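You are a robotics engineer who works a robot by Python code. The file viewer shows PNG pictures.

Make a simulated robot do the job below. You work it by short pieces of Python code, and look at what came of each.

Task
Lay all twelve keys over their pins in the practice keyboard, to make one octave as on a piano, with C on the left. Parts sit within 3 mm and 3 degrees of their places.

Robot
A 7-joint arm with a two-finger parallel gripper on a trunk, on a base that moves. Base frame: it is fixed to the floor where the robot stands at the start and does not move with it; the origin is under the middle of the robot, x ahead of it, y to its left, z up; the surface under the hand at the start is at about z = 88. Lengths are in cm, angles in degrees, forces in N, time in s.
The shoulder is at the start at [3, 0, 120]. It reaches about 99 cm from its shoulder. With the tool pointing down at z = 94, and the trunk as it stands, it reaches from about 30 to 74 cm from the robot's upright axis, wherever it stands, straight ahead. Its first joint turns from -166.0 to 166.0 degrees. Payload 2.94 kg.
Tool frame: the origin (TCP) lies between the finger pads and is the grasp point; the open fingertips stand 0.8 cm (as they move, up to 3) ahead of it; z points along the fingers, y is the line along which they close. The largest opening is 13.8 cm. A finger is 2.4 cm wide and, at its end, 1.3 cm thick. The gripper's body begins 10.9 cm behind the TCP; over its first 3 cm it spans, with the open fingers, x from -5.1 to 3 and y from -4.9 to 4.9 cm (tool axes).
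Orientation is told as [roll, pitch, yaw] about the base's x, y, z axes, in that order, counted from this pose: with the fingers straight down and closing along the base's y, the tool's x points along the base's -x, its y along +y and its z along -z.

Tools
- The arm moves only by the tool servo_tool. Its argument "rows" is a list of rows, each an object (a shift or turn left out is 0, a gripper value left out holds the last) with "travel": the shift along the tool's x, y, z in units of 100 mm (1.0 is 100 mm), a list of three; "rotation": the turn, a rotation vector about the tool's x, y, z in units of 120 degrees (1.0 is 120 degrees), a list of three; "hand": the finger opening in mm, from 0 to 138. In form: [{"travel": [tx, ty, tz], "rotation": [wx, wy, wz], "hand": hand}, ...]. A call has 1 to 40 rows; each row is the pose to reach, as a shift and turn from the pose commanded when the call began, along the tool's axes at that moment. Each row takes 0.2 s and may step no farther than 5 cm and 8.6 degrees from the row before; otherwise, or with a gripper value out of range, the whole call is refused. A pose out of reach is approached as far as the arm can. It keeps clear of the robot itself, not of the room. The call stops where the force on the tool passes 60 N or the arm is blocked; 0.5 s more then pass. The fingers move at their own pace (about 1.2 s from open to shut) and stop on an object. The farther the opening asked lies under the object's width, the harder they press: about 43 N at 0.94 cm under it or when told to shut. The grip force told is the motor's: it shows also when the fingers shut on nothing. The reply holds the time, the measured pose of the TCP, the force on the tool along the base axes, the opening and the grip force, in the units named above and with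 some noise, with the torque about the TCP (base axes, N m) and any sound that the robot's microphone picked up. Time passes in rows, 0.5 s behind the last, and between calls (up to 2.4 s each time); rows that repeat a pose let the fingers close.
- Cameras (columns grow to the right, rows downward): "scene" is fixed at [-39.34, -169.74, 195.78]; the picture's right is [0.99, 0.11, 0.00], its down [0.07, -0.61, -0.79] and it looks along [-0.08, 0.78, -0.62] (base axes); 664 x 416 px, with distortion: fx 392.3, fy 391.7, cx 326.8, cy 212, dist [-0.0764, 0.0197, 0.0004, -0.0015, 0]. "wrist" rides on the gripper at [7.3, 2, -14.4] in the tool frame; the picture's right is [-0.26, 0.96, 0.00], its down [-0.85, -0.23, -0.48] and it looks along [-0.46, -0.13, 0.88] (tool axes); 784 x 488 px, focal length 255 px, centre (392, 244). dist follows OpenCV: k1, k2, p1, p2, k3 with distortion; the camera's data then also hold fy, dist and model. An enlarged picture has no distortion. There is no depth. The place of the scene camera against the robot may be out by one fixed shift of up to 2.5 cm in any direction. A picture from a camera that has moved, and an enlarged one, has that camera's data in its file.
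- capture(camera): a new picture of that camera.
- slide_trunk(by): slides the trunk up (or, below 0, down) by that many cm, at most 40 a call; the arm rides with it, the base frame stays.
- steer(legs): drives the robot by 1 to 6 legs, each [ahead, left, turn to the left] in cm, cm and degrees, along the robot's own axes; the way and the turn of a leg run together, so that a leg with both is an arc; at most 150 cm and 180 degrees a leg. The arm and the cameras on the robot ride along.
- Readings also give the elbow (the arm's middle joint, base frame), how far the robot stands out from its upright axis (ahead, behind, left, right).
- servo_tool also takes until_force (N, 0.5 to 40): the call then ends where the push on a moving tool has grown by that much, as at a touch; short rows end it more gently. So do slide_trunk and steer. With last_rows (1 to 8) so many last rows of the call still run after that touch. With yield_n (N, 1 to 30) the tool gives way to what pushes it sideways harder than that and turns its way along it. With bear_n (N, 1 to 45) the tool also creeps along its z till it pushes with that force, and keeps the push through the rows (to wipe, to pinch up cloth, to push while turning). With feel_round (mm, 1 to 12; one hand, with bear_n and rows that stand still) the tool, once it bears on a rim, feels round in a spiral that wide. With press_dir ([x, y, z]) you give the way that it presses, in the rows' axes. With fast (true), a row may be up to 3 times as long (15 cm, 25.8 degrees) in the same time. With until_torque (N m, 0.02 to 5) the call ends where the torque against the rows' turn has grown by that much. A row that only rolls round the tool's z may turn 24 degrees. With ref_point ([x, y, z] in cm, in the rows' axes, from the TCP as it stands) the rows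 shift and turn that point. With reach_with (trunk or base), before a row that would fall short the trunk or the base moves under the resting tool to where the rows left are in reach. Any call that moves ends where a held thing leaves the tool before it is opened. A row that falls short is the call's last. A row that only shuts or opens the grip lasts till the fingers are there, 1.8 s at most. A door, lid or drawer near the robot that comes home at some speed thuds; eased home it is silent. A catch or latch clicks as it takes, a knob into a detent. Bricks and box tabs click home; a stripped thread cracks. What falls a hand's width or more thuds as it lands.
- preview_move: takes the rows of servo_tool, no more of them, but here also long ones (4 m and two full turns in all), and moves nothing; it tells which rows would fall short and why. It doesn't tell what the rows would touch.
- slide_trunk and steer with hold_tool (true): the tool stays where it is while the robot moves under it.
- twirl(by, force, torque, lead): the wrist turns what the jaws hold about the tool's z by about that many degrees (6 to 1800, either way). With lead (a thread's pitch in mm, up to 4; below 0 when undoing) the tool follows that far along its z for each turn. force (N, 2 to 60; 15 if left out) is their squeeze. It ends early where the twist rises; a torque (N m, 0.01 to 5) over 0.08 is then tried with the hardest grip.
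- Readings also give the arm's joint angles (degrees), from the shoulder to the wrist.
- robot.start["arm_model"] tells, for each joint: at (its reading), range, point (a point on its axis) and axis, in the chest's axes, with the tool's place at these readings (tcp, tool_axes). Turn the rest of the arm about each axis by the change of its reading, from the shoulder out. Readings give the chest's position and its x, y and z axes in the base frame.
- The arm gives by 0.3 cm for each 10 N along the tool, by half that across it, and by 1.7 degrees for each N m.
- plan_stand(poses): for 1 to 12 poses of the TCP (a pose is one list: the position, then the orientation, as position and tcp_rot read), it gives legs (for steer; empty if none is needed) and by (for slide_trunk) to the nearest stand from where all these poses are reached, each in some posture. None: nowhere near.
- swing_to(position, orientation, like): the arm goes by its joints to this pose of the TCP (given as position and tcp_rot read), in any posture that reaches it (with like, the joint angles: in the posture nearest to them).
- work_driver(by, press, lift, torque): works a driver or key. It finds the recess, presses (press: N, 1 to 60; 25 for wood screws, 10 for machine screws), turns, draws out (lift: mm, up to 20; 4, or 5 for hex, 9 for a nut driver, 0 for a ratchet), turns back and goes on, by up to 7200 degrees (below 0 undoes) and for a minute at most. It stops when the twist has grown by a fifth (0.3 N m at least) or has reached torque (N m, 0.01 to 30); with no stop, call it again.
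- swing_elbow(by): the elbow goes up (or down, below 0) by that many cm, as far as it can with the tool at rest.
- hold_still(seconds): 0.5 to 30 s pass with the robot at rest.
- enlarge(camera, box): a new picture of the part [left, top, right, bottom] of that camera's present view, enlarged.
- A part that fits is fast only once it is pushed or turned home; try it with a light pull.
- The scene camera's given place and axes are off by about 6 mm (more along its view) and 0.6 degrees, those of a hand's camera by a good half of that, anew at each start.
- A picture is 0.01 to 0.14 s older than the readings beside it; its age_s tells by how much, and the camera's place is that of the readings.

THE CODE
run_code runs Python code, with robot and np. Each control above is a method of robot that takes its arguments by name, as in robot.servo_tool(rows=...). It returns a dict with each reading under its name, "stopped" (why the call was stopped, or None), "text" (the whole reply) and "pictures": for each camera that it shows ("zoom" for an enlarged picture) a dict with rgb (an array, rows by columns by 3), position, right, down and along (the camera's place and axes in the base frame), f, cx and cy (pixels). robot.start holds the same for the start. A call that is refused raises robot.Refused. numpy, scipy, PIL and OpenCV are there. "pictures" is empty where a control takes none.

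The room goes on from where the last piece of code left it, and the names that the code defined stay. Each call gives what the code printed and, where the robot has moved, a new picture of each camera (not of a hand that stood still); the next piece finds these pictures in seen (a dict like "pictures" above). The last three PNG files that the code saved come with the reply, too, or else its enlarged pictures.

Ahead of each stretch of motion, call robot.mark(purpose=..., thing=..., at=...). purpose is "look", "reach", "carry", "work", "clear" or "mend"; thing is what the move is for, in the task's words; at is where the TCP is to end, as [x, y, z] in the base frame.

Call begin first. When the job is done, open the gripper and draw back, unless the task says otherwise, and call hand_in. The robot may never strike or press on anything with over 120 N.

Request:
begin()

```text
The code runs in /workdir/runs/start0.
clock: 0.0
position: [50.83, 5.53, 121.83]
tcp_rot: [0.1, 0.0, 0.1]
wrist_force: [-0.3, 1.3, -0.2]
wrist_torque: [-0.01, -0.01, 0.02]
width: 13.8
grip_force: 0.0
joint angles: [-6.0, 16.0, 0.9, 87.1, -0.2, 76.9, 6.9]
elbow: [16.06, 1.36, 153.5]
trunk travel left (down, up): [-42.0, 3.4]
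robot x, y, heading: [-0.06, 0.05, -0.0]
stands out: [55.9, 28.3, 28.3, 28.3]
chest position: [0.03, -0.03, 119.99]
chest axes: [[1.0, 0.0, 0.0], [0.0, 1.0, 0.0], [0.0, 0.0, 1.0]]
at 0 s; pictures: scene, wrist
```

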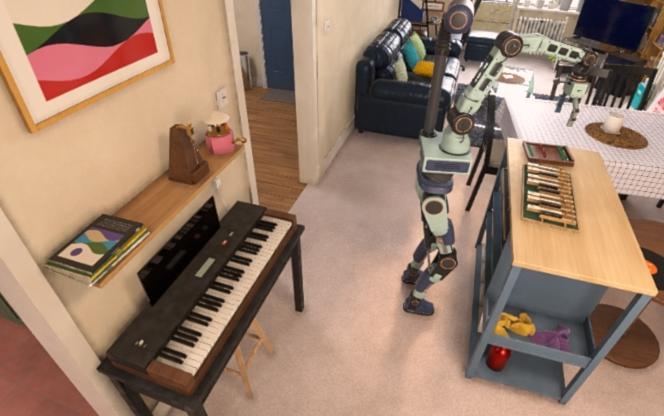

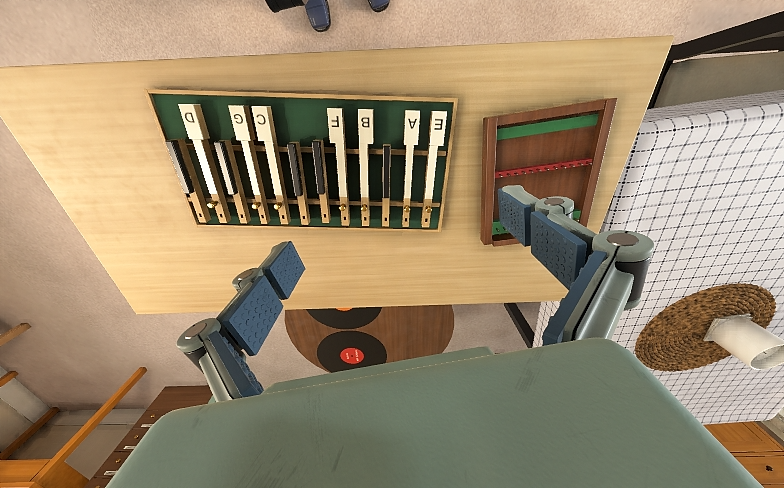

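```python
from PIL import Image
import cv2, json
print(robot.start.keys())
for k,v in robot.start['pictures'].items():
    print(k,{a:b for a,b in v.items() if a!='rgb'})
print(robot.start['arm_model'])
z1=robot.enlarge(camera='wrist',box=[140,70,470,250])
z2=robot.enlarge(camera='wrist',box=[460,80,640,260])
z3=robot.enlarge(camera='scene',box=[490,125,610,245])
for z in (z1,z2,z3):
    print(z['text']); print({a:b for a,b in z['pictures']['zoom'].items() if a!='rgb'}, z['pictures']['zoom']['rgb'].shape)
```

```text
dict_keys(['stopped', 'text', 'clock', 'position', 'tcp_rot', 'wrist_force', 'wrist_torque', 'width', 'grip_force', 'joint angles', 'elbow', 'trunk travel left (down, up)', 'robot x, y, heading', 'stands out', 'chest position', 'chest axes', 'pictures', 'arm_model'])
scene {'position': array([ -39.34, -169.74,  195.78]), 'right': array([0.9942, 0.1073, 0.    ]), 'down': array([ 0.0663, -0.6136, -0.7868]), 'along': array([-0.0845,  0.7823, -0.6172]), 'f': 392.3, 'cx': 326.8, 'cy': 212.0, 'fy': 391.7, 'dist': array([-0.0764,  0.0197,  0.0004, -0.0015,  0.    ]), 'model': 'radial', 'age_s': 0.108}
wrist {'position': array([ 43.5 ,   7.56, 136.18]), 'right': array([0.2605, 0.9655, 0.0019]), 'down': array([ 0.8488, -0.23  ,  0.4761]), 'along': array([ 0.4601, -0.1224, -0.8794]), 'f': 254.8, 'cx': 392.0, 'cy': 244.0, 'age_s': 0.109}
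{'at': [-6.0, 16.02, 0.91, 87.05, -0.18, 76.9, 6.85], 'range': [[-164.0, 164.0], [-84.0, 118.0], [-147.0, 147.0], [2.0, 147.0], [-164.0, 164.0], [-115.0, 115.0], [-172.0, 172.0]], 'point': [[3.0, 0.0, -14.0], [3.0, 0.0, 0.0], [5.97, 0.31, 10.38], [16.15, 1.44, 33.66], [27.75, 2.83, 34.46], [50.76, 5.62, 29.07], [50.76, 5.63, 22.07]], 'axis': [[0.0, 0.0, -1.0], [-0.1045, 0.9945, 0.0], [0.2745, 0.0288, 0.9612], [-0.1195, 0.9928, 0.0044], [0.967, 0.1174, -0.2262], [-0.1203, 0.9927, 0.0013], [0.0004, 0.0013, -1.0]], 'slides': [False, False, False, False, False, False, False], 'tcp': [50.77, 5.66, 1.87], 'tool_axes': [[-1.0, -0.0009, -0.0004], [-0.0009, 1.0, 0.0013], [0.0004, 0.0013, -1.0]]}
2.38 times; it has an f, cx and cy of its own
{'position': array([ 43.5 ,   7.56, 136.18]), 'right': array([0.2605, 0.9655, 0.0019]), 'down': array([ 0.8488, -0.23  ,  0.4761]), 'along': array([ 0.4601, -0.1224, -0.8794]), 'f': 605.4, 'cx': 598.7, 'cy': 443.6, 'age_s': 0.109} (488, 784, 3)
2.71 times; it has an f, cx and cy of its own
{'position': array([ 43.5 ,   7.56, 136.18]), 'right': array([0.2605, 0.9655, 0.0019]), 'down': array([ 0.8488, -0.23  ,  0.4761]), 'along': array([ 0.4601, -0.1224, -0.8794]), 'f': 690.8, 'cx': -36.4, 'cy': 444.6, 'age_s': 0.109} (488, 784, 3)
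3.31 times; it has an f, cx and cy of its own
{'position': array([ -39.34, -169.74,  195.78]), 'right': array([0.9942, 0.1073, 0.    ]), 'down': array([ 0.0663, -0.6136, -0.7868]), 'along': array([-0.0845,  0.7823, -0.6172]), 'f': 1297.7, 'cx': -431.9, 'cy': 301.3, 'age_s': 0.108} (415, 664, 3)
at 0 s; pictures: 002_zoom.png, 003_zoom.png, 004_zoom.png
```

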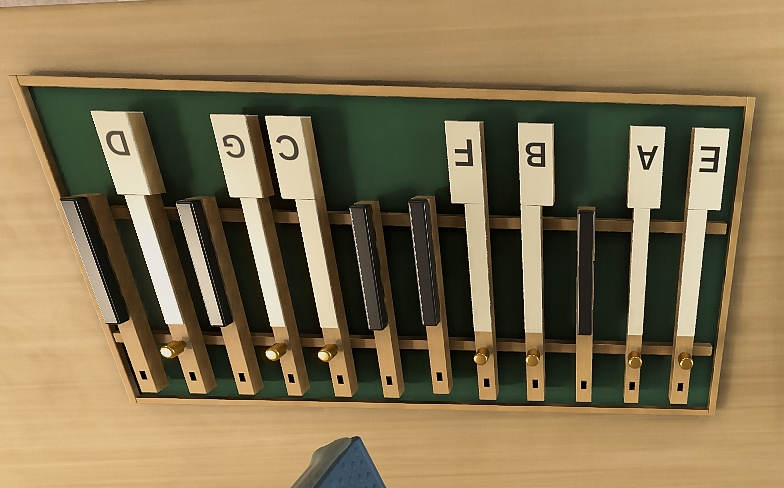

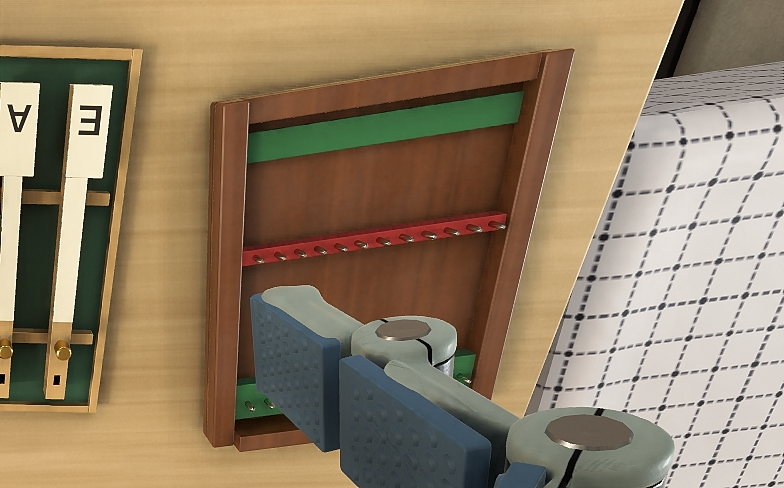

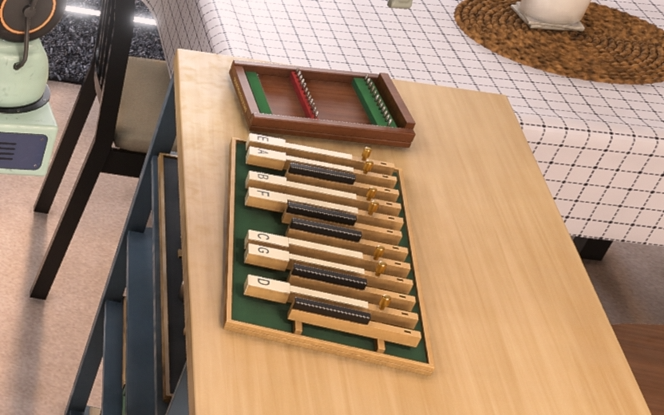

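```python
def zoom(cam,box,name=None,scale=1):
    z=robot.enlarge(camera=cam,box=box)['pictures']['zoom']
    return z
S0=robot.start['pictures']['scene']; W0=robot.start['pictures']['wrist']
zs1=zoom('scene',[510,130,590,180])
zs2=zoom('scene',[510,155,590,205])
zs3=zoom('scene',[510,185,590,235])
```

```text
at 0 s; pictures: 005_zoom.png, 006_zoom.png, 007_zoom.png
```

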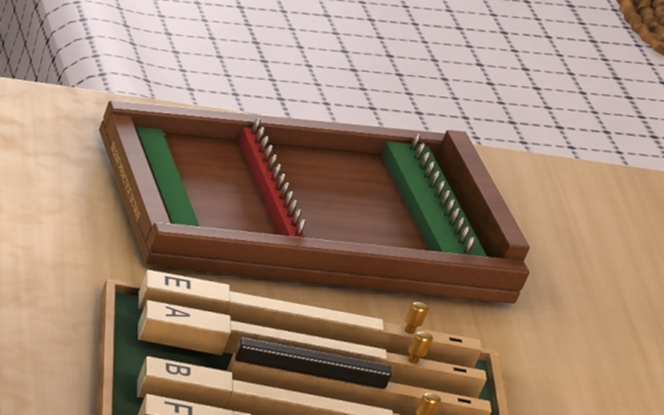

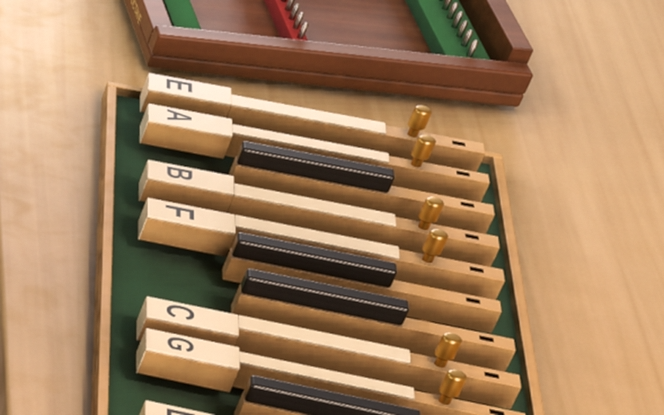

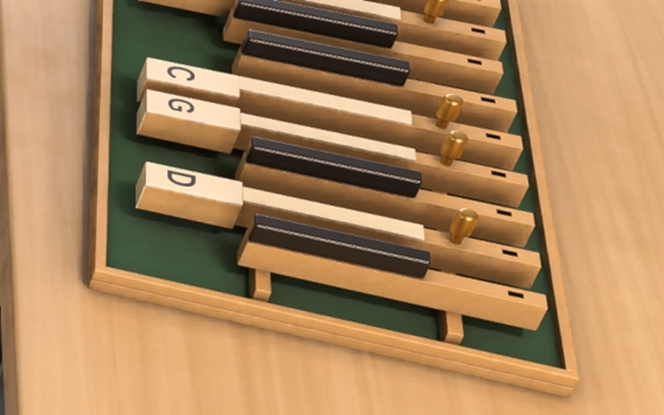

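```python
zw1=zoom('wrist',[480,90,620,177])
zw2=zoom('wrist',[470,165,610,252])
zw3=zoom('wrist',[320,155,450,236])
```

```text
at 0 s; pictures: 008_zoom.png, 009_zoom.png, 010_zoom.png
```

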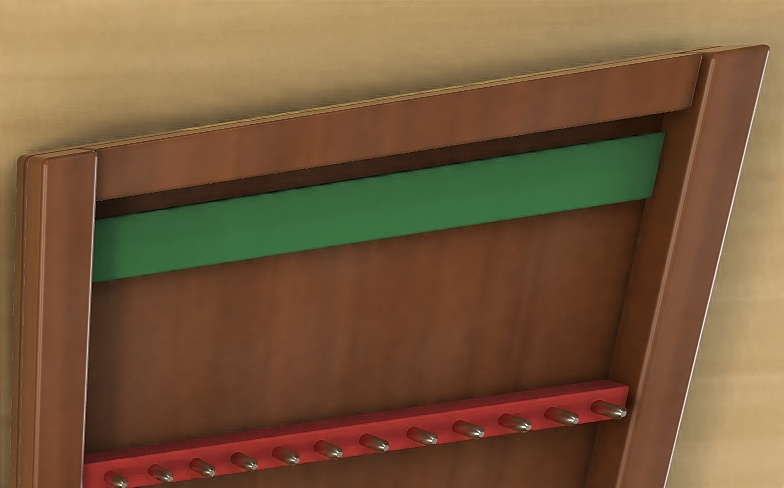

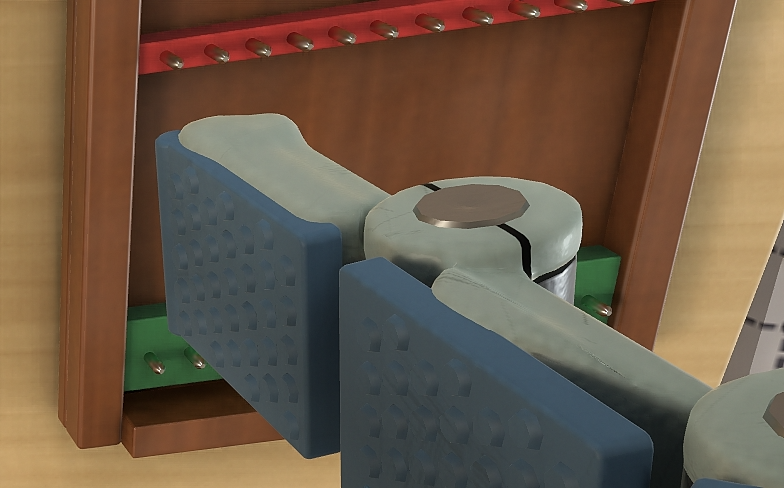

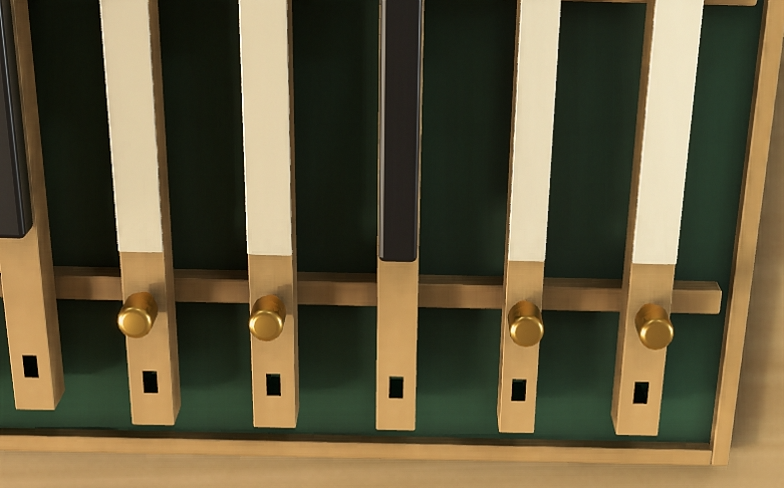

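```python
from scipy.spatial.transform import Rotation as Rot
from scipy.optimize import least_squares
np.set_printoptions(precision=3,suppress=True,linewidth=160)
def camR(c): return np.array([c['right'],c['down'],c['along']],float)
def proj(c,P):
    P=np.asarray(P,float); q=(P-c['position'])@camR(c).T
    x=q[...,0]/q[...,2]; y=q[...,1]/q[...,2]
    if 'dist' in c:
        k1,k2,p1,p2,k3=c['dist']; r2=x*x+y*y; s=1+k1*r2+k2*r2*r2
        x,y=x*s+2*p1*x*y+p2*(r2+2*x*x), y*s+p1*(r2+2*y*y)+2*p2*x*y
    return np.stack([c['f']*x+c['cx'],c.get('fy',c['f'])*y+c['cy']],-1)
def ray(c,uv):
    d=np.array([(uv[0]-c['cx'])/c['f'],(uv[1]-c['cy'])/c.get('fy',c['f']),1.])@camR(c)
    return d/np.linalg.norm(d)
def onz(c,uv,z):
    d=ray(c,uv); return c['position']+d*(z-c['position'][2])/d[2]
def tri(obs):
    A=np.zeros((3,3));b=np.zeros(3)
    for c,uv in obs:
        d=ray(c,uv);M=np.eye(3)-np.outer(d,d);A+=M;b+=M@c['position']
    P=np.linalg.solve(A,b)
    return P,[round(float(np.linalg.norm(np.cross(P-c['position'],ray(c,uv)))),3) for c,uv in obs]
Z1=z1['pictures']['zoom'];Z2=z2['pictures']['zoom'];Z3=z3['pictures']['zoom']
print('E slot',tri([(zw3,(641,392)),(zs2,(458,143))]))
print('A slot',tri([(zw3,(519,390)),(zs2,(463,174))]))
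print('blk slot',tri([(zw3,(396,387)),(zs2,(467,205))]))
print('B slot',tri([(zw3,(273,384)),(zs2,(472,237))]))
print('F slot',tri([(zw3,(150,381)),(zs2,(476,269))]))
print('E cap top',tri([(zw3,(657,333)),(zs2,(422,109))]))
print('B cap top',tri([(zw3,(265,325)),(zs2,(434,202))]))
print('E front corner',tri([(Z1,(729,128)),(zs2,(149,73))]))
print('D front corner',tri([(Z1,(91,111)),(zs3,(143,185))]))
print('black top rear',tri([(zw3,(398,259)),(zs2,(393,173))]))
print('pin last',tri([(zw1,(622,412)),(zs1,(257,120))]))
print('pin first',tri([(zw1,(123,483)),(zs1,(303,220))]))
print('rear pin last',tri([(zw2,(609,312)),(zs1,(417,136))]))
print('table corner',tri([(W0,(672,37)),(Z3,(177,49))]))
print('frame corner top',tri([(zw1,(768,46)),(zs1,(109,101))]))
print('frame corner top',tri([(zw2,(82,447)),(zs1,(529,270))]))
def ortho(c,x0,x1,y0,y1,z,res=0.05):
    xs=np.arange(x1,x0,-res);ys=np.arange(y1,y0,-res)
    X,Y=np.meshgrid(xs,ys,indexing='ij')
    uv=proj(c,np.stack([X,Y,np.full_like(X,z)],-1)).astype(np.float32)
    return cv2.remap(np.ascontiguousarray(c['rgb']),uv[...,0],uv[...,1],cv2.INTER_CUBIC)
Image.fromarray(ortho(W0,30,70,-45,40,91.5,0.06)).save('o.png')
```

```text
E slot (array([64.152,  8.83 , 91.5  ]), [0.532, 0.532])
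A slot (array([63.119,  5.113, 91.415]), [0.538, 0.538])
blk slot (array([61.999,  1.38 , 91.404]), [0.531, 0.531])
B slot (array([60.906, -2.355, 91.388]), [0.547, 0.547])
F slot (array([59.769, -6.058, 91.425]), [0.535, 0.535])
E cap top (array([61.508,  9.599, 93.456]), [0.509, 0.509])
B cap top (array([58.276, -1.572, 93.311]), [0.504, 0.504])
E front corner (array([46.77 , 15.431, 91.957]), [0.422, 0.422])
D front corner (array([ 35.034, -24.164,  91.44 ]), [0.372, 0.372])
black top rear (array([57.557,  2.71 , 92.691]), [0.516, 0.516])
pin last (array([60.723, 37.436, 92.369]), [0.399, 0.399])
pin first (array([59.13 , 22.977, 92.176]), [0.471, 0.471])
rear pin last (array([71.535, 36.595, 91.992]), [0.5, 0.5])
table corner (array([45.674, 49.671, 88.821]), [0.062, 0.062])
frame corner top (array([51.624, 40.682, 91.767]), [0.281, 0.281])
frame corner top (array([72.808, 19.205, 91.098]), [0.583, 0.583])
at 0 s; pictures: o.png
```

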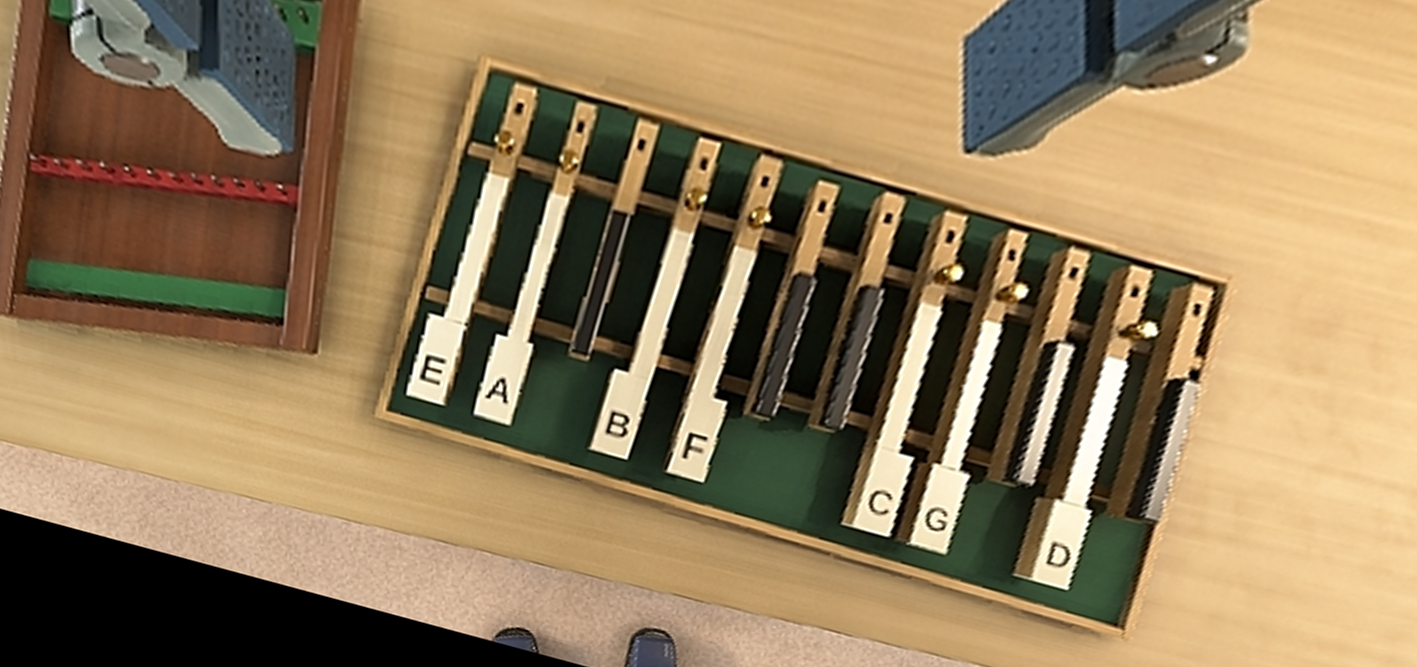

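```python
for i in range(3):
    r=robot.capture(camera='wrist'); c=r['pictures']['wrist']
    print(r['text']); print(c['position'],c['right'],c['along'], list(r.keys()))
poses=[[68.8,36.9,95,0,0,83],[68.8,36.9,101,0,0,83],[67,22.5,95,0,0,83],[61.5,9.6,95,0,0,74],[50,-27,95,0,0,74],[43,-29,95,0,0,-16],[61,36,95,0,0,-7]]
print(robot.plan_stand(poses=poses))
for uv in [(672,37),(0,67),(137,313),(567,300)]:
    print(onz(W0,uv,88))
print('feet',onz(W0,(318,30),3),onz(W0,(379,10),3))
```

```text
taken
[ 43.5    7.56 136.18] [0.261 0.966 0.002] [ 0.46  -0.122 -0.879] ['stopped', 'text', 'taken', 'pictures']
taken
[ 43.5    7.56 136.18] [0.261 0.966 0.002] [ 0.46  -0.122 -0.879] ['stopped', 'text', 'taken', 'pictures']
taken
[ 43.5    7.56 136.18] [0.261 0.966 0.002] [ 0.46  -0.122 -0.879] ['stopped', 'text', 'taken', 'pictures']
{'stopped': None, 'text': 'legs: [[7.5, 15.0, 0.0]]\nby: 0.0', 'legs': [[7.5, 15.0, 0.0]], 'by': 0.0, 'pictures': {}}
[45.665 50.455 88.   ]
[ 22.438 -49.952  88.   ]
[ 70.988 -66.143  88.   ]
[94.926 38.093 88.   ]
feet [  9.322 -14.255   3.   ] [ 9.849 11.562  3.   ]
at 0 s; pictures: scene, wrist
```

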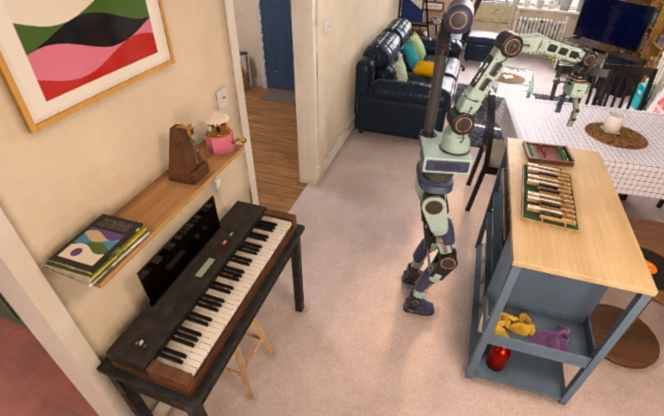

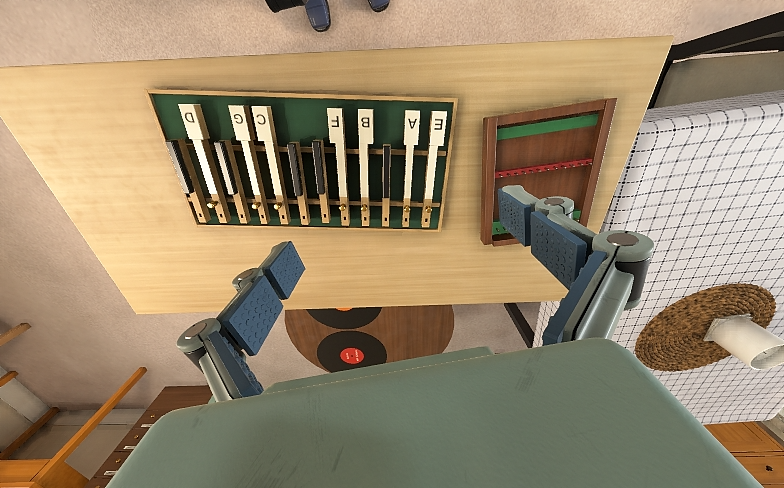

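```python
def mosaic(box=(0,0,784,488),s=5,cam='wrist'):
    base=robot.capture(camera=cam)['pictures'][cam]
    H,W=base['rgb'].shape[:2]
    big=cv2.resize(np.ascontiguousarray(base['rgb']),(W*s,H*s),interpolation=cv2.INTER_CUBIC)
    c={k:v for k,v in base.items() if k not in('rgb','dist','model','fy')}
    c['f']=base['f']*s;c['cx']=base['cx']*s-0.5;c['cy']=base['cy']*s-0.5
    tw,th=W/s,H/s
    nx=max(1,int(np.ceil((box[2]-box[0]-2)/(tw-2))));ny=max(1,int(np.ceil((box[3]-box[1]-2)/(th-2))))
    for y in np.linspace(box[1],box[3]-th,ny):
        for x in np.linspace(box[0],box[2]-tw,nx):
            z=robot.enlarge(camera=cam,box=[float(x),float(y),float(x+tw),float(y+th)])['pictures']['zoom']
            k=c['f']/z['f']
            M=np.array([[k,0,c['cx']-k*(z['cx']-0.5)],[0,k,c['cy']-k*(z['cy']-0.5)]])
            h,w=z['rgb'].shape[:2]
            x0=max(0,int(np.ceil(M[0,2]))+1);y0=max(0,int(np.ceil(M[1,2]))+1)
            x1=min(W*s,int(M[0,2]+k*(w-1)));y1=min(H*s,int(M[1,2]+k*(h-1)))
            M[0,2]-=x0;M[1,2]-=y0
            big[y0:y1,x0:x1]=cv2.warpAffine(np.ascontiguousarray(z['rgb']),M,(x1-x0,y1-y0),flags=cv2.INTER_LINEAR,borderMode=cv2.BORDER_REPLICATE)
    c['rgb']=big;c['s']=s
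    return c
def save(a,n): Image.fromarray(np.ascontiguousarray(a)).save(n)
V={}
V[0]=mosaic((130,70,640,260)); V[0]['r']=robot.start
robot.mark(purpose='reach',thing='keys and practice keyboard',at=[57.3,24.5,121.8])
r=robot.steer(legs=[[6.5,19,0]]); print(r['text'])
V[1]=mosaic((0,30,620,280)); V[1]['r']=r
save(ortho(V[1],46,78,14,46,91.5,0.03),'o.png')
```

```text
clock: 2.4
position: [57.38, 24.25, 121.92]
tcp_rot: [0.1, 0.0, -0.2]
wrist_force: [0.3, -0.6, 0.3]
wrist_torque: [0.01, 0.0, 0.0]
width: 13.8
grip_force: 0.1
joint angles: [-6.0, 16.0, 0.9, 87.0, -0.2, 76.9, 6.9]
elbow: [22.64, 19.95, 153.55]
trunk travel left (down, up): [-42.0, 3.4]
robot x, y, heading: [6.46, 18.8, -0.6]
stands out: [55.9, 28.3, 28.3, 28.3]
chest position: [6.52, 18.87, 119.95]
chest axes: [[1.0, -0.0048, 0.0002], [0.0048, 1.0, 0.0003], [-0.0002, -0.0003, 1.0]]
at 2 s; pictures: scene, wrist, o.png
```

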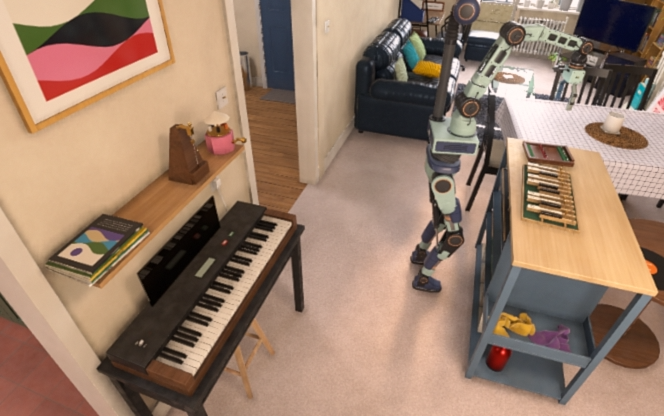

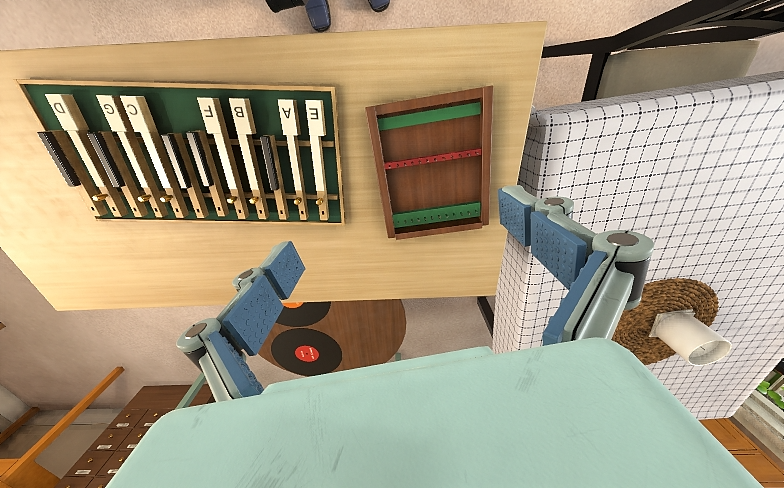

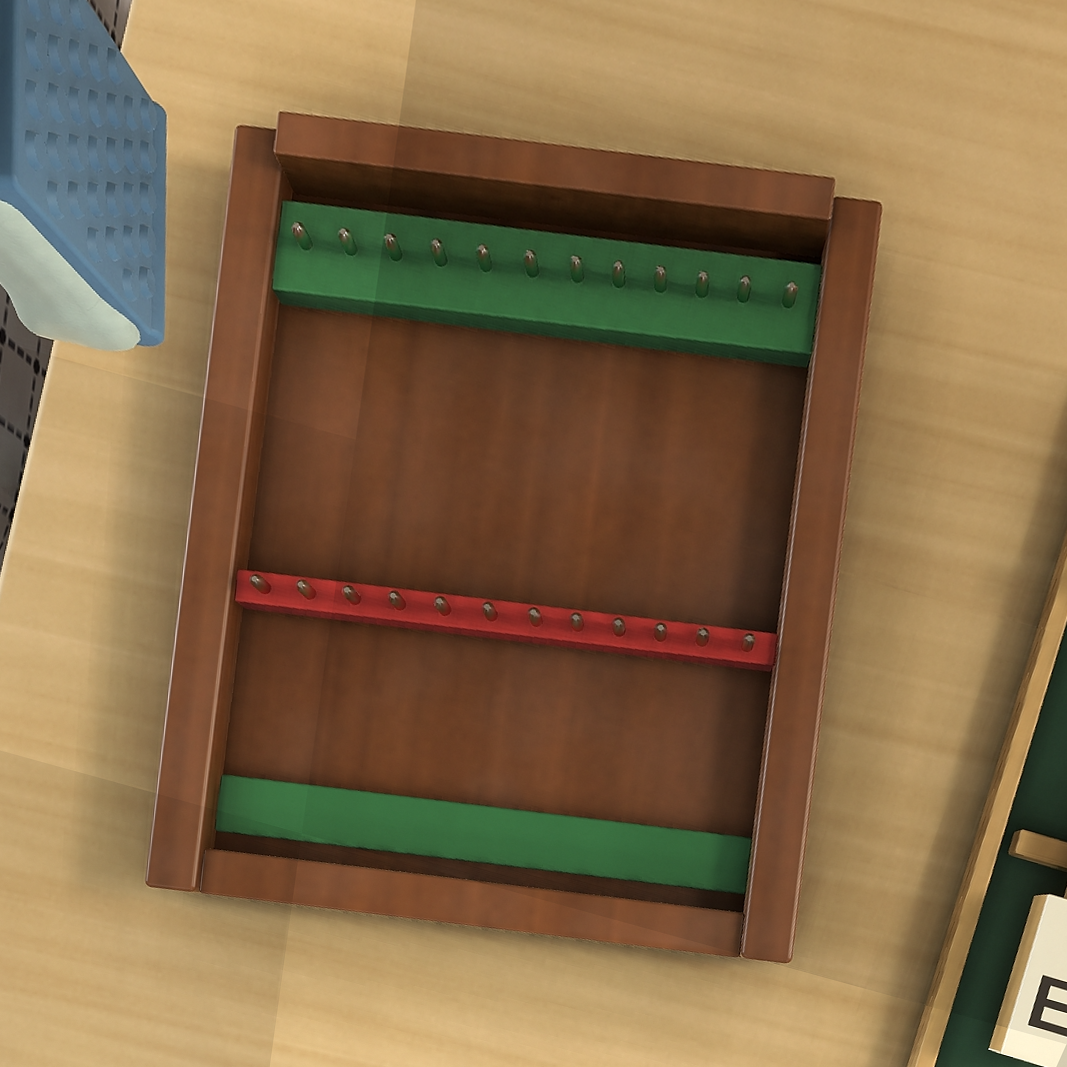

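```python
R0=np.diag([-1.,1,-1])
def toolR(rpy): return Rot.from_euler('xyz',rpy,degrees=True).as_matrix()@R0
def rpy_of(R): return Rot.from_matrix(R@R0.T).as_euler('xyz',degrees=True)
for i in (0,1):
    r=V[i]['r'];R=toolR(r['tcp_rot'])
    print(R.T@(V[i]['position']-np.array(r['position'])));print(np.round(camR(V[i])@R,4).tolist())
def crop(c,P,half=150,z=1):
    uv=proj(c,P);x0=int(uv[0]-half);y0=int(uv[1]-half)
    M=np.array([[z,0,-x0*z],[0,z,-y0*z]],float)
    return cv2.warpAffine(c['rgb'],M,(int(2*half*z),int(2*half*z)),flags=cv2.INTER_CUBIC),(x0,y0)
# oriented ortho view: u along key (to the tail), v to the left
def ax(th): 
    t=np.radians(th);return np.array([np.cos(t),np.sin(t),0]),np.array([-np.sin(t),np.cos(t),0])
def oview(c,O,th,u0,u1,v0,v1,res=0.02):
    a,b=ax(th);us=np.arange(u1,u0,-res);vs=np.arange(v1,v0,-res)
    U,Vv=np.meshgrid(us,vs,indexing='ij')
    uv=proj(c,np.asarray(O)+U[...,None]*a+Vv[...,None]*b).astype(np.float32)
    return cv2.remap(c['rgb'],uv[...,0],uv[...,1],cv2.INTER_LINEAR)
O=np.array([64.15,8.83,91.5])
a=oview(V[0],O,-16,-20,3,-46,4,0.035);b=oview(V[1],O,-16,-20,3,-46,4,0.035)
save(np.vstack([a,b]),'o.png')
```

```text
[  7.326   2.068 -14.346]
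[[-0.2622, 0.965, -0.0002], [-0.8484, -0.2306, -0.4765], [-0.4599, -0.1247, 0.8792]]
[  7.357   1.999 -14.217]
[[-0.2622, 0.965, -0.0007], [-0.8485, -0.231, -0.4761], [-0.4596, -0.1241, 0.8794]]
at 2 s; pictures: o.png
```

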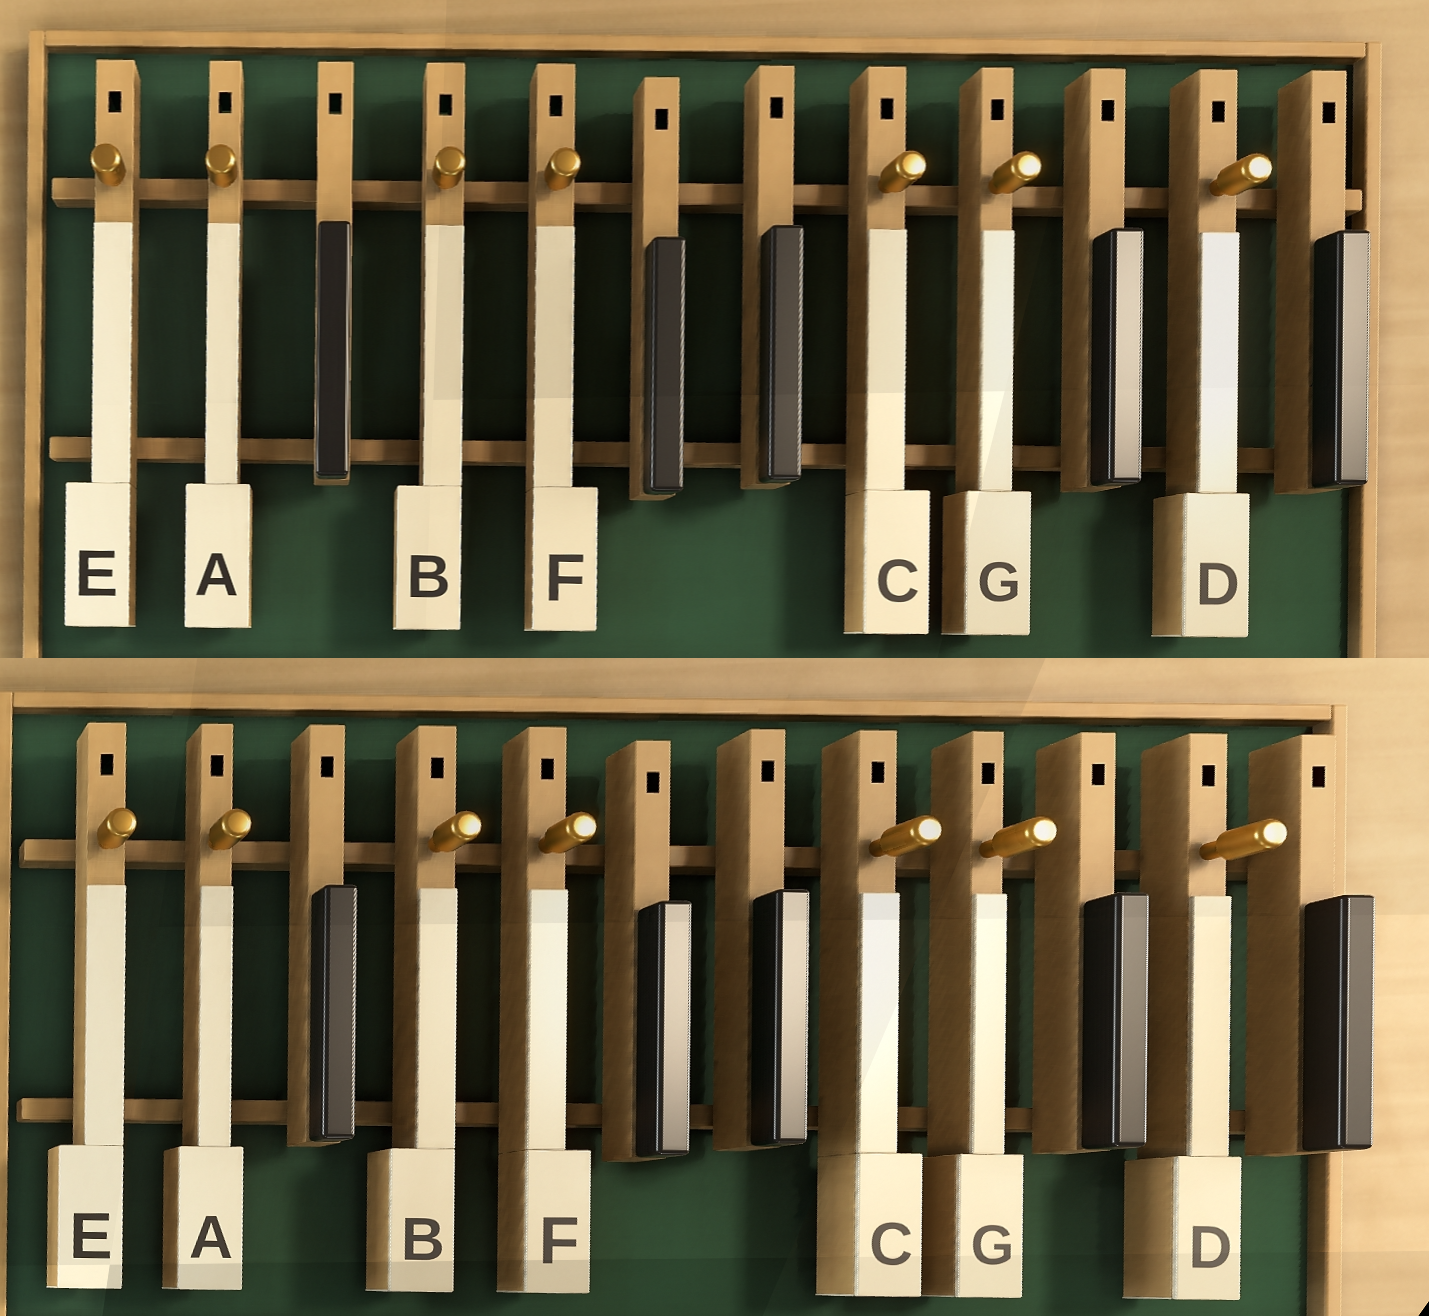

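```python
from scipy.spatial.transform import Slerp
CAM_T=np.array([7.33,2.02,-14.33]); CAM_R=np.array([[-0.2622, 0.965, -0.0004], [-0.8485, -0.2308, -0.4763], [-0.4597, -0.1244, 0.8793]])
CAM_R=Rot.from_matrix(CAM_R).as_matrix()
def tool_from_cam(c):
    R=Rot.from_matrix(camR(c).T@CAM_R).as_matrix()
    return c['position']-R@CAM_T,R
p,R=tool_from_cam(V[1]);print(p,rpy_of(R))
CMD={'p':p.copy(),'R':R.copy()}
def rows_from(poses):
    rows=[]
    for q in poses:
        p,R=q[0],q[1]
        row={'travel':(CMD['R'].T@(np.asarray(p)-CMD['p'])/10).tolist(),'rotation':(np.degrees(Rot.from_matrix(CMD['R'].T@R).as_rotvec())/120).tolist()}
        if len(q)>2 and q[2] is not None: row['hand']=float(q[2])
        rows.append(row)
    return rows
def run(poses,**kw):
    r=robot.servo_tool(rows=rows_from(poses),**kw)
    if r['stopped'] is None:
        CMD['p']=np.array(poses[-1][0],float);CMD['R']=poses[-1][1].copy()
    else:
        print('STOPPED:',r['text'])
        CMD['p'],CMD['R']=tool_from_cam(r['pictures']['wrist'])
    p,R=tool_from_cam(r['pictures']['wrist'])
    print('t',r['clock'],'cmd',CMD['p'],rpy_of(CMD['R']),'| cam-> ',p,rpy_of(R),'| read',r['position'],r['tcp_rot'],'F',r['wrist_force'],'T',r['wrist_torque'],'w',r['width'],'g',r['grip_force'], r.get('sound',''))
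    return r
def smooth_path(ctrl,R1,hand=None,vmax=4.4,wmax=7.8,nmin=3,rot_span=(0,1)):
    # ctrl: dense polyline starting at the present pose
    P=np.array(ctrl,float);s=np.r_[0,np.cumsum(np.linalg.norm(np.diff(P,axis=0),axis=1))];L=s[-1]
    sl=Slerp([0,1],Rot.from_matrix([CMD['R'],R1]))
    for n in range(nmin,41):
        k=np.arange(n)+0.5;ra=min(3.0,n/2)
        v=np.minimum(1,np.minimum(k,n-k)/ra);f=np.cumsum(v)/v.sum();f[-1]=1
        pts=np.stack([np.interp(f*L,s,P[:,i]) for i in range(3)],1)
        g=np.clip((f-rot_span[0])/(rot_span[1]-rot_span[0]),0,1)
        Rs=sl(np.r_[0,g])
        st=np.linalg.norm(np.diff(np.vstack([P[0],pts]),axis=0),axis=1).max()
        an=np.degrees((Rs[:-1].inv()*Rs[1:]).magnitude()).max()
        if st<=vmax and an<=wmax:break
    return [(pts[i],Rs[i+1].as_matrix(),hand) for i in range(n)]
def bez(*c,n=60):
    t=np.linspace(0,1,n)[:,None];c=[np.asarray(x,float)[None] for x in c]
    while len(c)>1:c=[(1-t)*c[i]+t*c[i+1] for i in range(len(c)-1)]
    return c[0]
a_,b_=ax(-16)
def o2w(px,py,O,th,u1,v1,res): 
    a,b=ax(th);return np.asarray(O)+(u1-py*res)*a+(v1-px*res)*b
Pc,e=tri([(V[0],proj(V[0],o2w(911,164,O,-16,3,4,0.035))),(V[1],proj(V[1],o2w(929,829-658,O,-16,3,4,0.035)))]);print('C post top',Pc,e)
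tgt=np.array([Pc[0],Pc[1],99.5])
path=smooth_path(bez(CMD['p'],tgt+[0,0,9],tgt),toolR([0,0,73.5]),hand=26)
print(len(path),robot.preview_move(rows=rows_from(path))['text'])
```

```text
[ 57.352  24.234 121.805] [ 0.12   0.005 -0.202]
C post top [ 53.392 -16.333  93.012] [0.093, 0.093]
14 every row is in reach
at 2 s; pictures: scene, wrist
```

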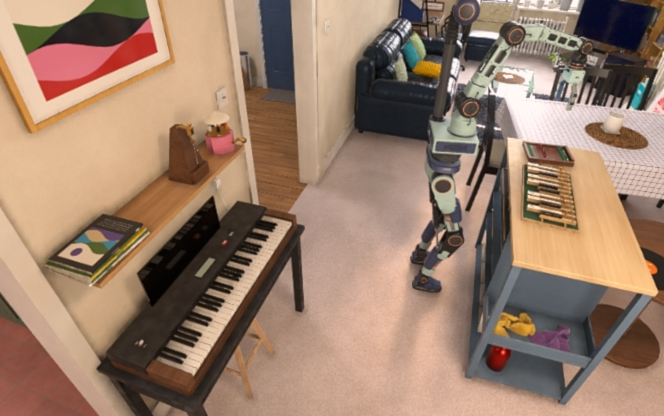

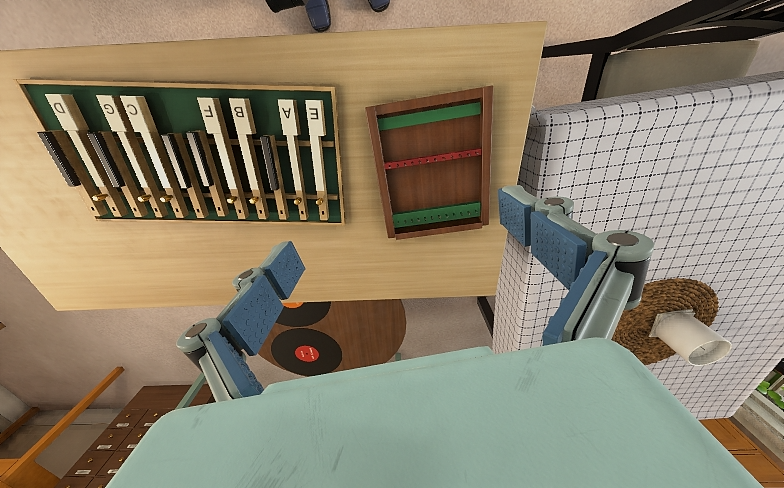

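```python
robot.mark(purpose='reach',thing='C key',at=[53.4,-16.3,94.6])
r=run(path);print(r['text'])
V[2]=mosaic((130,0,700,380)); V[2]['r']=r
save(cv2.resize(V[2]['rgb'][0:1900,650:3500],None,fx=.5,fy=.5,interpolation=cv2.INTER_AREA),'o.png')
zs=zoom('scene',[520,165,610,221]);save(zs['rgb'],'s.png')
```

```text
Traceback (most recent call last):
  File "code9", line 3, in <module>
    r=run(path);print(r['text'])
  File "code8", line 25, in run
    p,R=tool_from_cam(r['pictures']['wrist'])
                      ~~~~~~~~~~~~~^^^^^^^^^
KeyError: 'wrist'
at 6 s; pictures: scene, wrist
```

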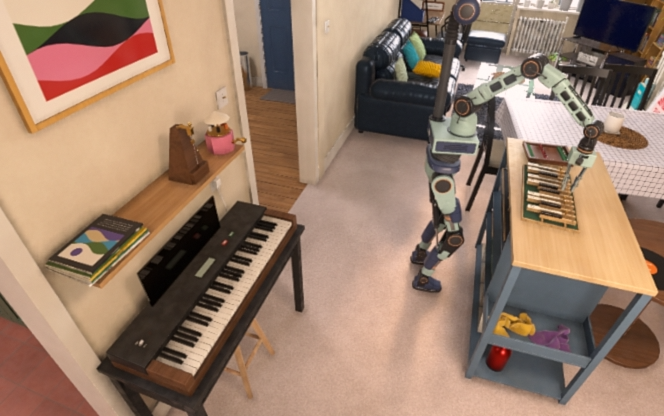

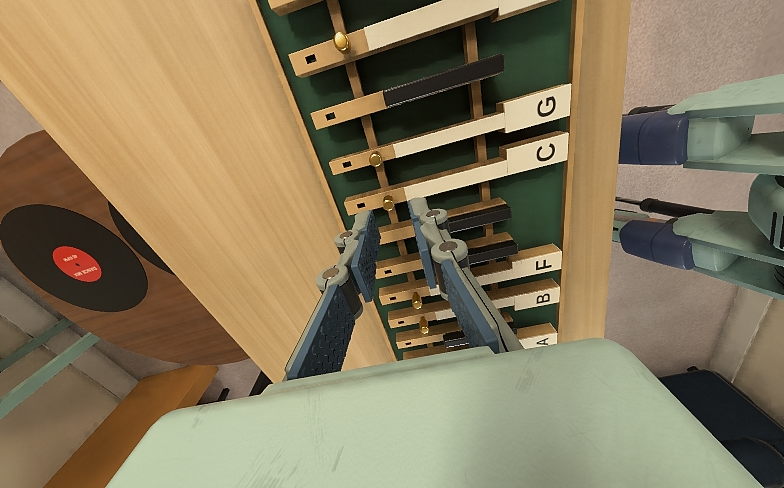

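```python
def now():
    return tool_from_cam(robot.capture(camera='wrist')['pictures']['wrist'])
def run(poses,**kw):
    r=robot.servo_tool(rows=rows_from(poses),**kw)
    p,R=now()
    if r['stopped'] is None:
        CMD['p']=np.array(poses[-1][0],float);CMD['R']=poses[-1][1].copy()
    else:
        print('STOPPED:',r['text'])
        CMD['p'],CMD['R']=p,R
    print('t',r['clock'],'cmd',CMD['p'],rpy_of(CMD['R']),'| cam-> ',p,rpy_of(R),'| read',r['position'],r['tcp_rot'],'F',r['wrist_force'],'T',r['wrist_torque'],'w',r['width'],'g',r['grip_force'], [(k,r[k]) for k in r if k not in robot.start])
    return r
p,R=now();print(CMD['p'],p,rpy_of(R))
V[2]=mosaic((250,0,640,380))
save(cv2.resize(V[2]['rgb'][0:1900,1250:3200],None,fx=.6,fy=.6,interpolation=cv2.INTER_AREA),'o.png')
zs=zoom('scene',[520,155,610,211]);save(zs['rgb'],'s.png')
```

```text
[ 53.392 -16.333  99.5  ] [ 53.212 -16.332  99.651] [ 0.071  0.131 73.503]
at 6 s; pictures: o.png, s.png
```

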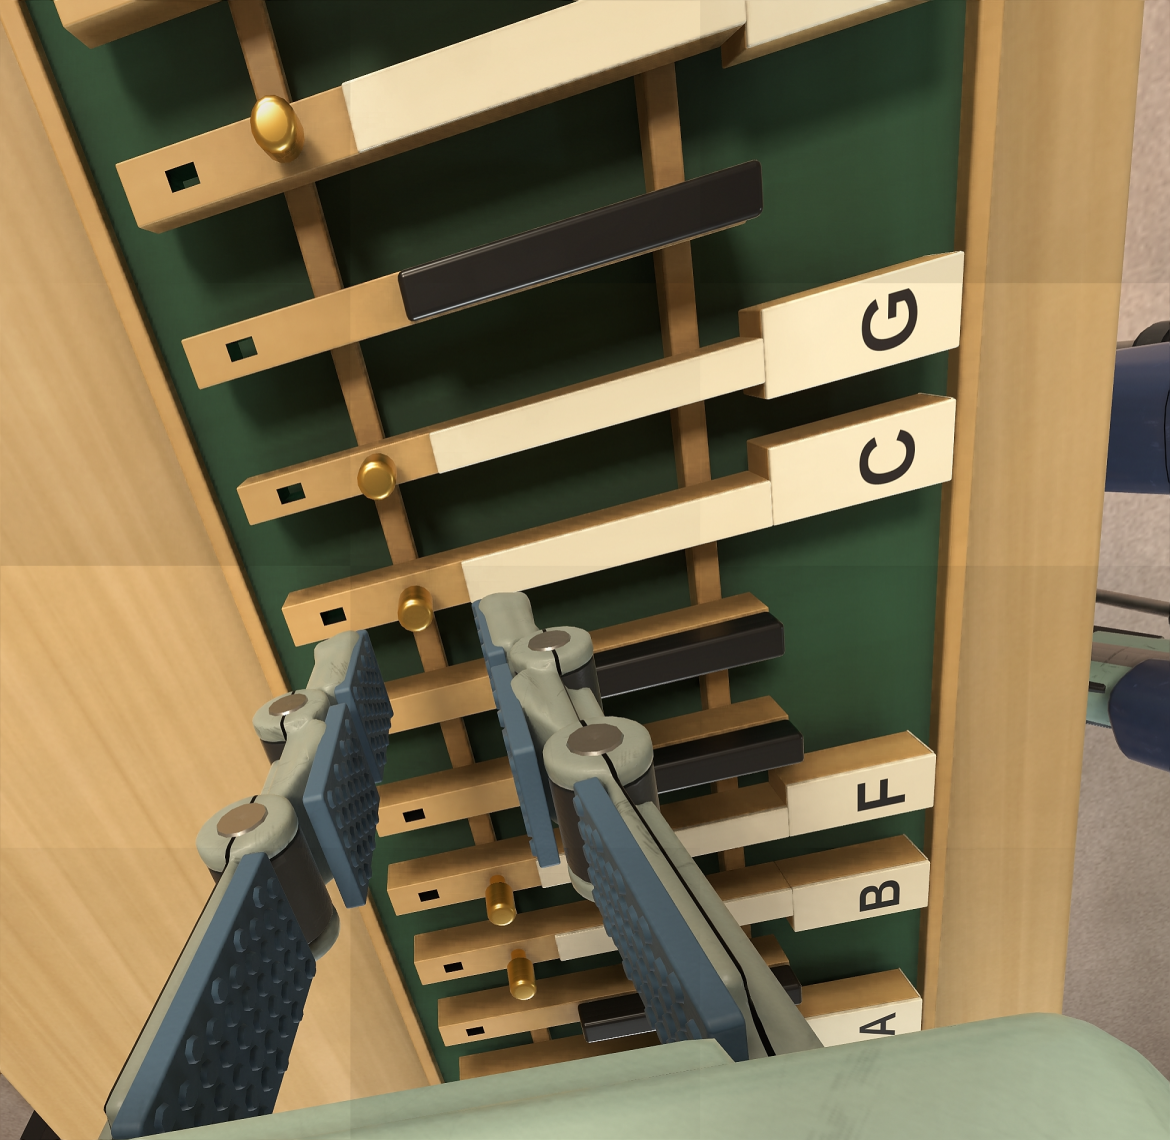

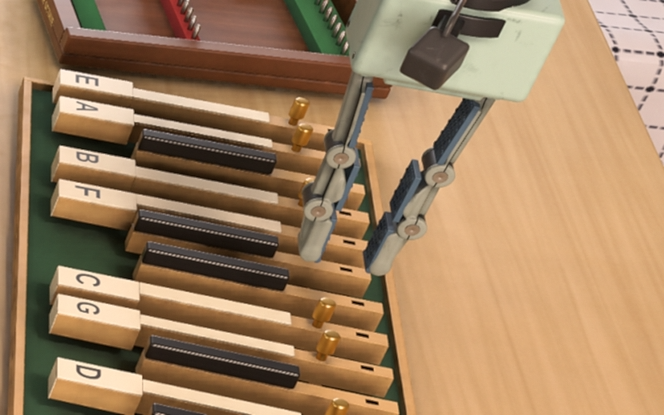

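```python
names=['E','A','k2','B','F','k5','k6','C','G','k9','D','k11']
slot_px=[(114,101),(225,102),(335,103),(445,104),(555,105),(661,119),(776,107),(887,108),(997,109),(1107,110),(1218,111),(1328,112)]
let_px={'E':(94,573),'A':(216,576),'B':(428,576),'F':(561,574),'C':(895,581),'G':(999,582),'D':(1217,583)}
def blob(c,P,th,hu,hv,res=0.01,ret_img=False,frac=0.5):
    im=oview(c,P,th,-hu,hu,-hv,hv,res);g=im[...,0].astype(float)
    g=cv2.GaussianBlur(g,(0,0),1)
    hi=np.percentile(g,80);lo=np.percentile(g,1)
    m=(g<lo+frac*(hi-lo)).astype(np.uint8)
    n,lab,st,ce=cv2.connectedComponentsWithStats(m)
    best=None
    for i in range(1,n):
        x,y,w,h,A=st[i]
        if x==0 or y==0 or x+w==m.shape[1] or y+h==m.shape[0] or A*res*res<0.15: continue
        if best is None or A>st[best][4]:best=i
    if best is None:return None
    W=o2w(ce[best][0],ce[best][1],P,th,hu,hv,res)
    return proj(c,W),W,(st[best][3]*res,st[best][2]*res,st[best][4]*res*res)
P0={}
for n,q in zip(names,slot_px): P0['s'+n]=onz(V[0],proj(V[0],o2w(*q,O,-16,3,4,0.035)),90.9)
for n,q in let_px.items(): P0['l'+n]=onz(V[0],proj(V[0],o2w(*q,O,-16,3,4,0.035)),90.9)
OBS={}
for i in (0,1,2):
    for k,P in P0.items():
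        uv=proj(V[i],P)
        if not(30<uv[0]<3890 and 30<uv[1]<1800):continue
        b=blob(V[i],P,-16.5,*((0.9,0.8) if k[0]=='s' else (1.4,1.3)))
        if b is not None:
            OBS[(i,k)]=b[0];print(i,k,b[1]-P,np.round(b[2],3))
```

```text
0 sE [-0.017 -0.011  0.   ] [0.75 0.44 0.32]
0 sA [-0.002  0.016  0.   ] [0.74  0.45  0.317]
0 sk2 [0.    0.005 0.   ] [0.74 0.45 0.32]
0 sB [-0.014 -0.003  0.   ] [0.74 0.44 0.32]
0 sF [-0.014 -0.013  0.   ] [0.75  0.44  0.316]
0 sk5 [ 0.009 -0.008  0.   ] [0.73  0.44  0.314]
0 sk6 [-0.007 -0.004  0.   ] [0.75  0.45  0.317]
0 sC [-0.007  0.019  0.   ] [0.74  0.44  0.317]
0 sG [-0.009  0.004  0.   ] [0.74  0.44  0.314]
0 sk9 [-0.004 -0.013  0.   ] [0.74  0.46  0.317]
0 sD [-0.005  0.006  0.   ] [0.75 0.46 0.32]
0 sk11 [-0.014 -0.009  0.   ] [0.74  0.45  0.317]
0 lE [0.018 0.026 0.   ] [1.6   1.3   1.175]
0 lA [ 0.016 -0.01   0.   ] [1.48  1.42  0.896]
0 lB [0.016 0.038 0.   ] [1.48  1.3   1.209]
0 lF [ 0.031 -0.005  0.   ] [1.64  1.21  0.979]
0 lC [0.027 0.003 0.   ] [1.51  1.38  0.819]
0 lG [0.014 0.041 0.   ] [1.4   1.33  0.875]
0 lD [-0.004  0.039  0.   ] [1.47  1.32  1.054]
1 sE [-0.186  0.054  0.   ] [0.76  0.45  0.321]
1 sA [-0.184  0.085  0.   ] [0.75 0.45 0.32]
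1 sk2 [-0.186  0.081  0.   ] [0.74  0.46  0.312]
1 sB [-0.19   0.079  0.   ] [0.72  0.45  0.312]
1 sF [-0.199  0.076  0.   ] [0.73  0.45  0.315]
1 sk5 [-0.173  0.085  0.   ] [0.73  0.45  0.315]
1 sk6 [-0.197  0.1    0.   ] [0.74  0.45  0.316]
1 sC [-0.193  0.132  0.   ] [0.75  0.45  0.322]
1 sG [-0.198  0.127  0.   ] [0.75  0.45  0.321]
1 sk9 [-0.204  0.121  0.   ] [0.75  0.45  0.323]
1 sD [-0.202  0.151  0.   ] [0.75  0.45  0.322]
1 sk11 [-0.208  0.147  0.   ] [0.74  0.45  0.317]
1 lE [-0.173  0.006  0.   ] [1.6   1.3   1.181]
1 lA [-0.176 -0.025  0.   ] [1.48  1.42  0.892]
1 lB [-0.179  0.029  0.   ] [1.46  1.31  1.172]
1 lF [-0.167 -0.004  0.   ] [1.64  1.2   0.967]
1 lC [-0.17   0.025  0.   ] [1.5   1.37  0.825]
1 lG [-0.183  0.073  0.   ] [1.39 1.33 0.84]
1 lD [-0.202  0.088  0.   ] [1.46  1.31  1.027]
2 sk2 [-0.004  0.049  0.   ] [0.75  0.46  0.324]
2 sB [-0.02   0.033  0.   ] [0.75  0.45  0.327]
2 sF [-0.034  0.017  0.   ] [0.76  0.45  0.329]
2 sk5 [-0.028  0.017  0.   ] [0.75  0.45  0.331]
2 sC [-0.064  0.029  0.   ] [0.76  0.45  0.336]
2 sG [-0.079  0.007  0.   ] [0.76  0.46  0.333]
2 sk9 [-0.093 -0.014  0.   ] [0.76  0.45  0.339]
2 sD [-0.1   -0.008  0.   ] [0.76 0.46 0.34]
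2 lA [-0.049  0.327  0.   ] [1.49  1.43  0.911]
2 lB [-0.081  0.341  0.   ] [1.49  1.32  1.264]
2 lF [-0.081  0.277  0.   ] [1.64  1.2   0.987]
2 lC [-0.135  0.228  0.   ] [1.54  1.41  0.898]
2 lG [-0.163  0.254  0.   ] [1.42  1.35  0.937]
at 6 s; pictures: none, as the robot has not moved
```

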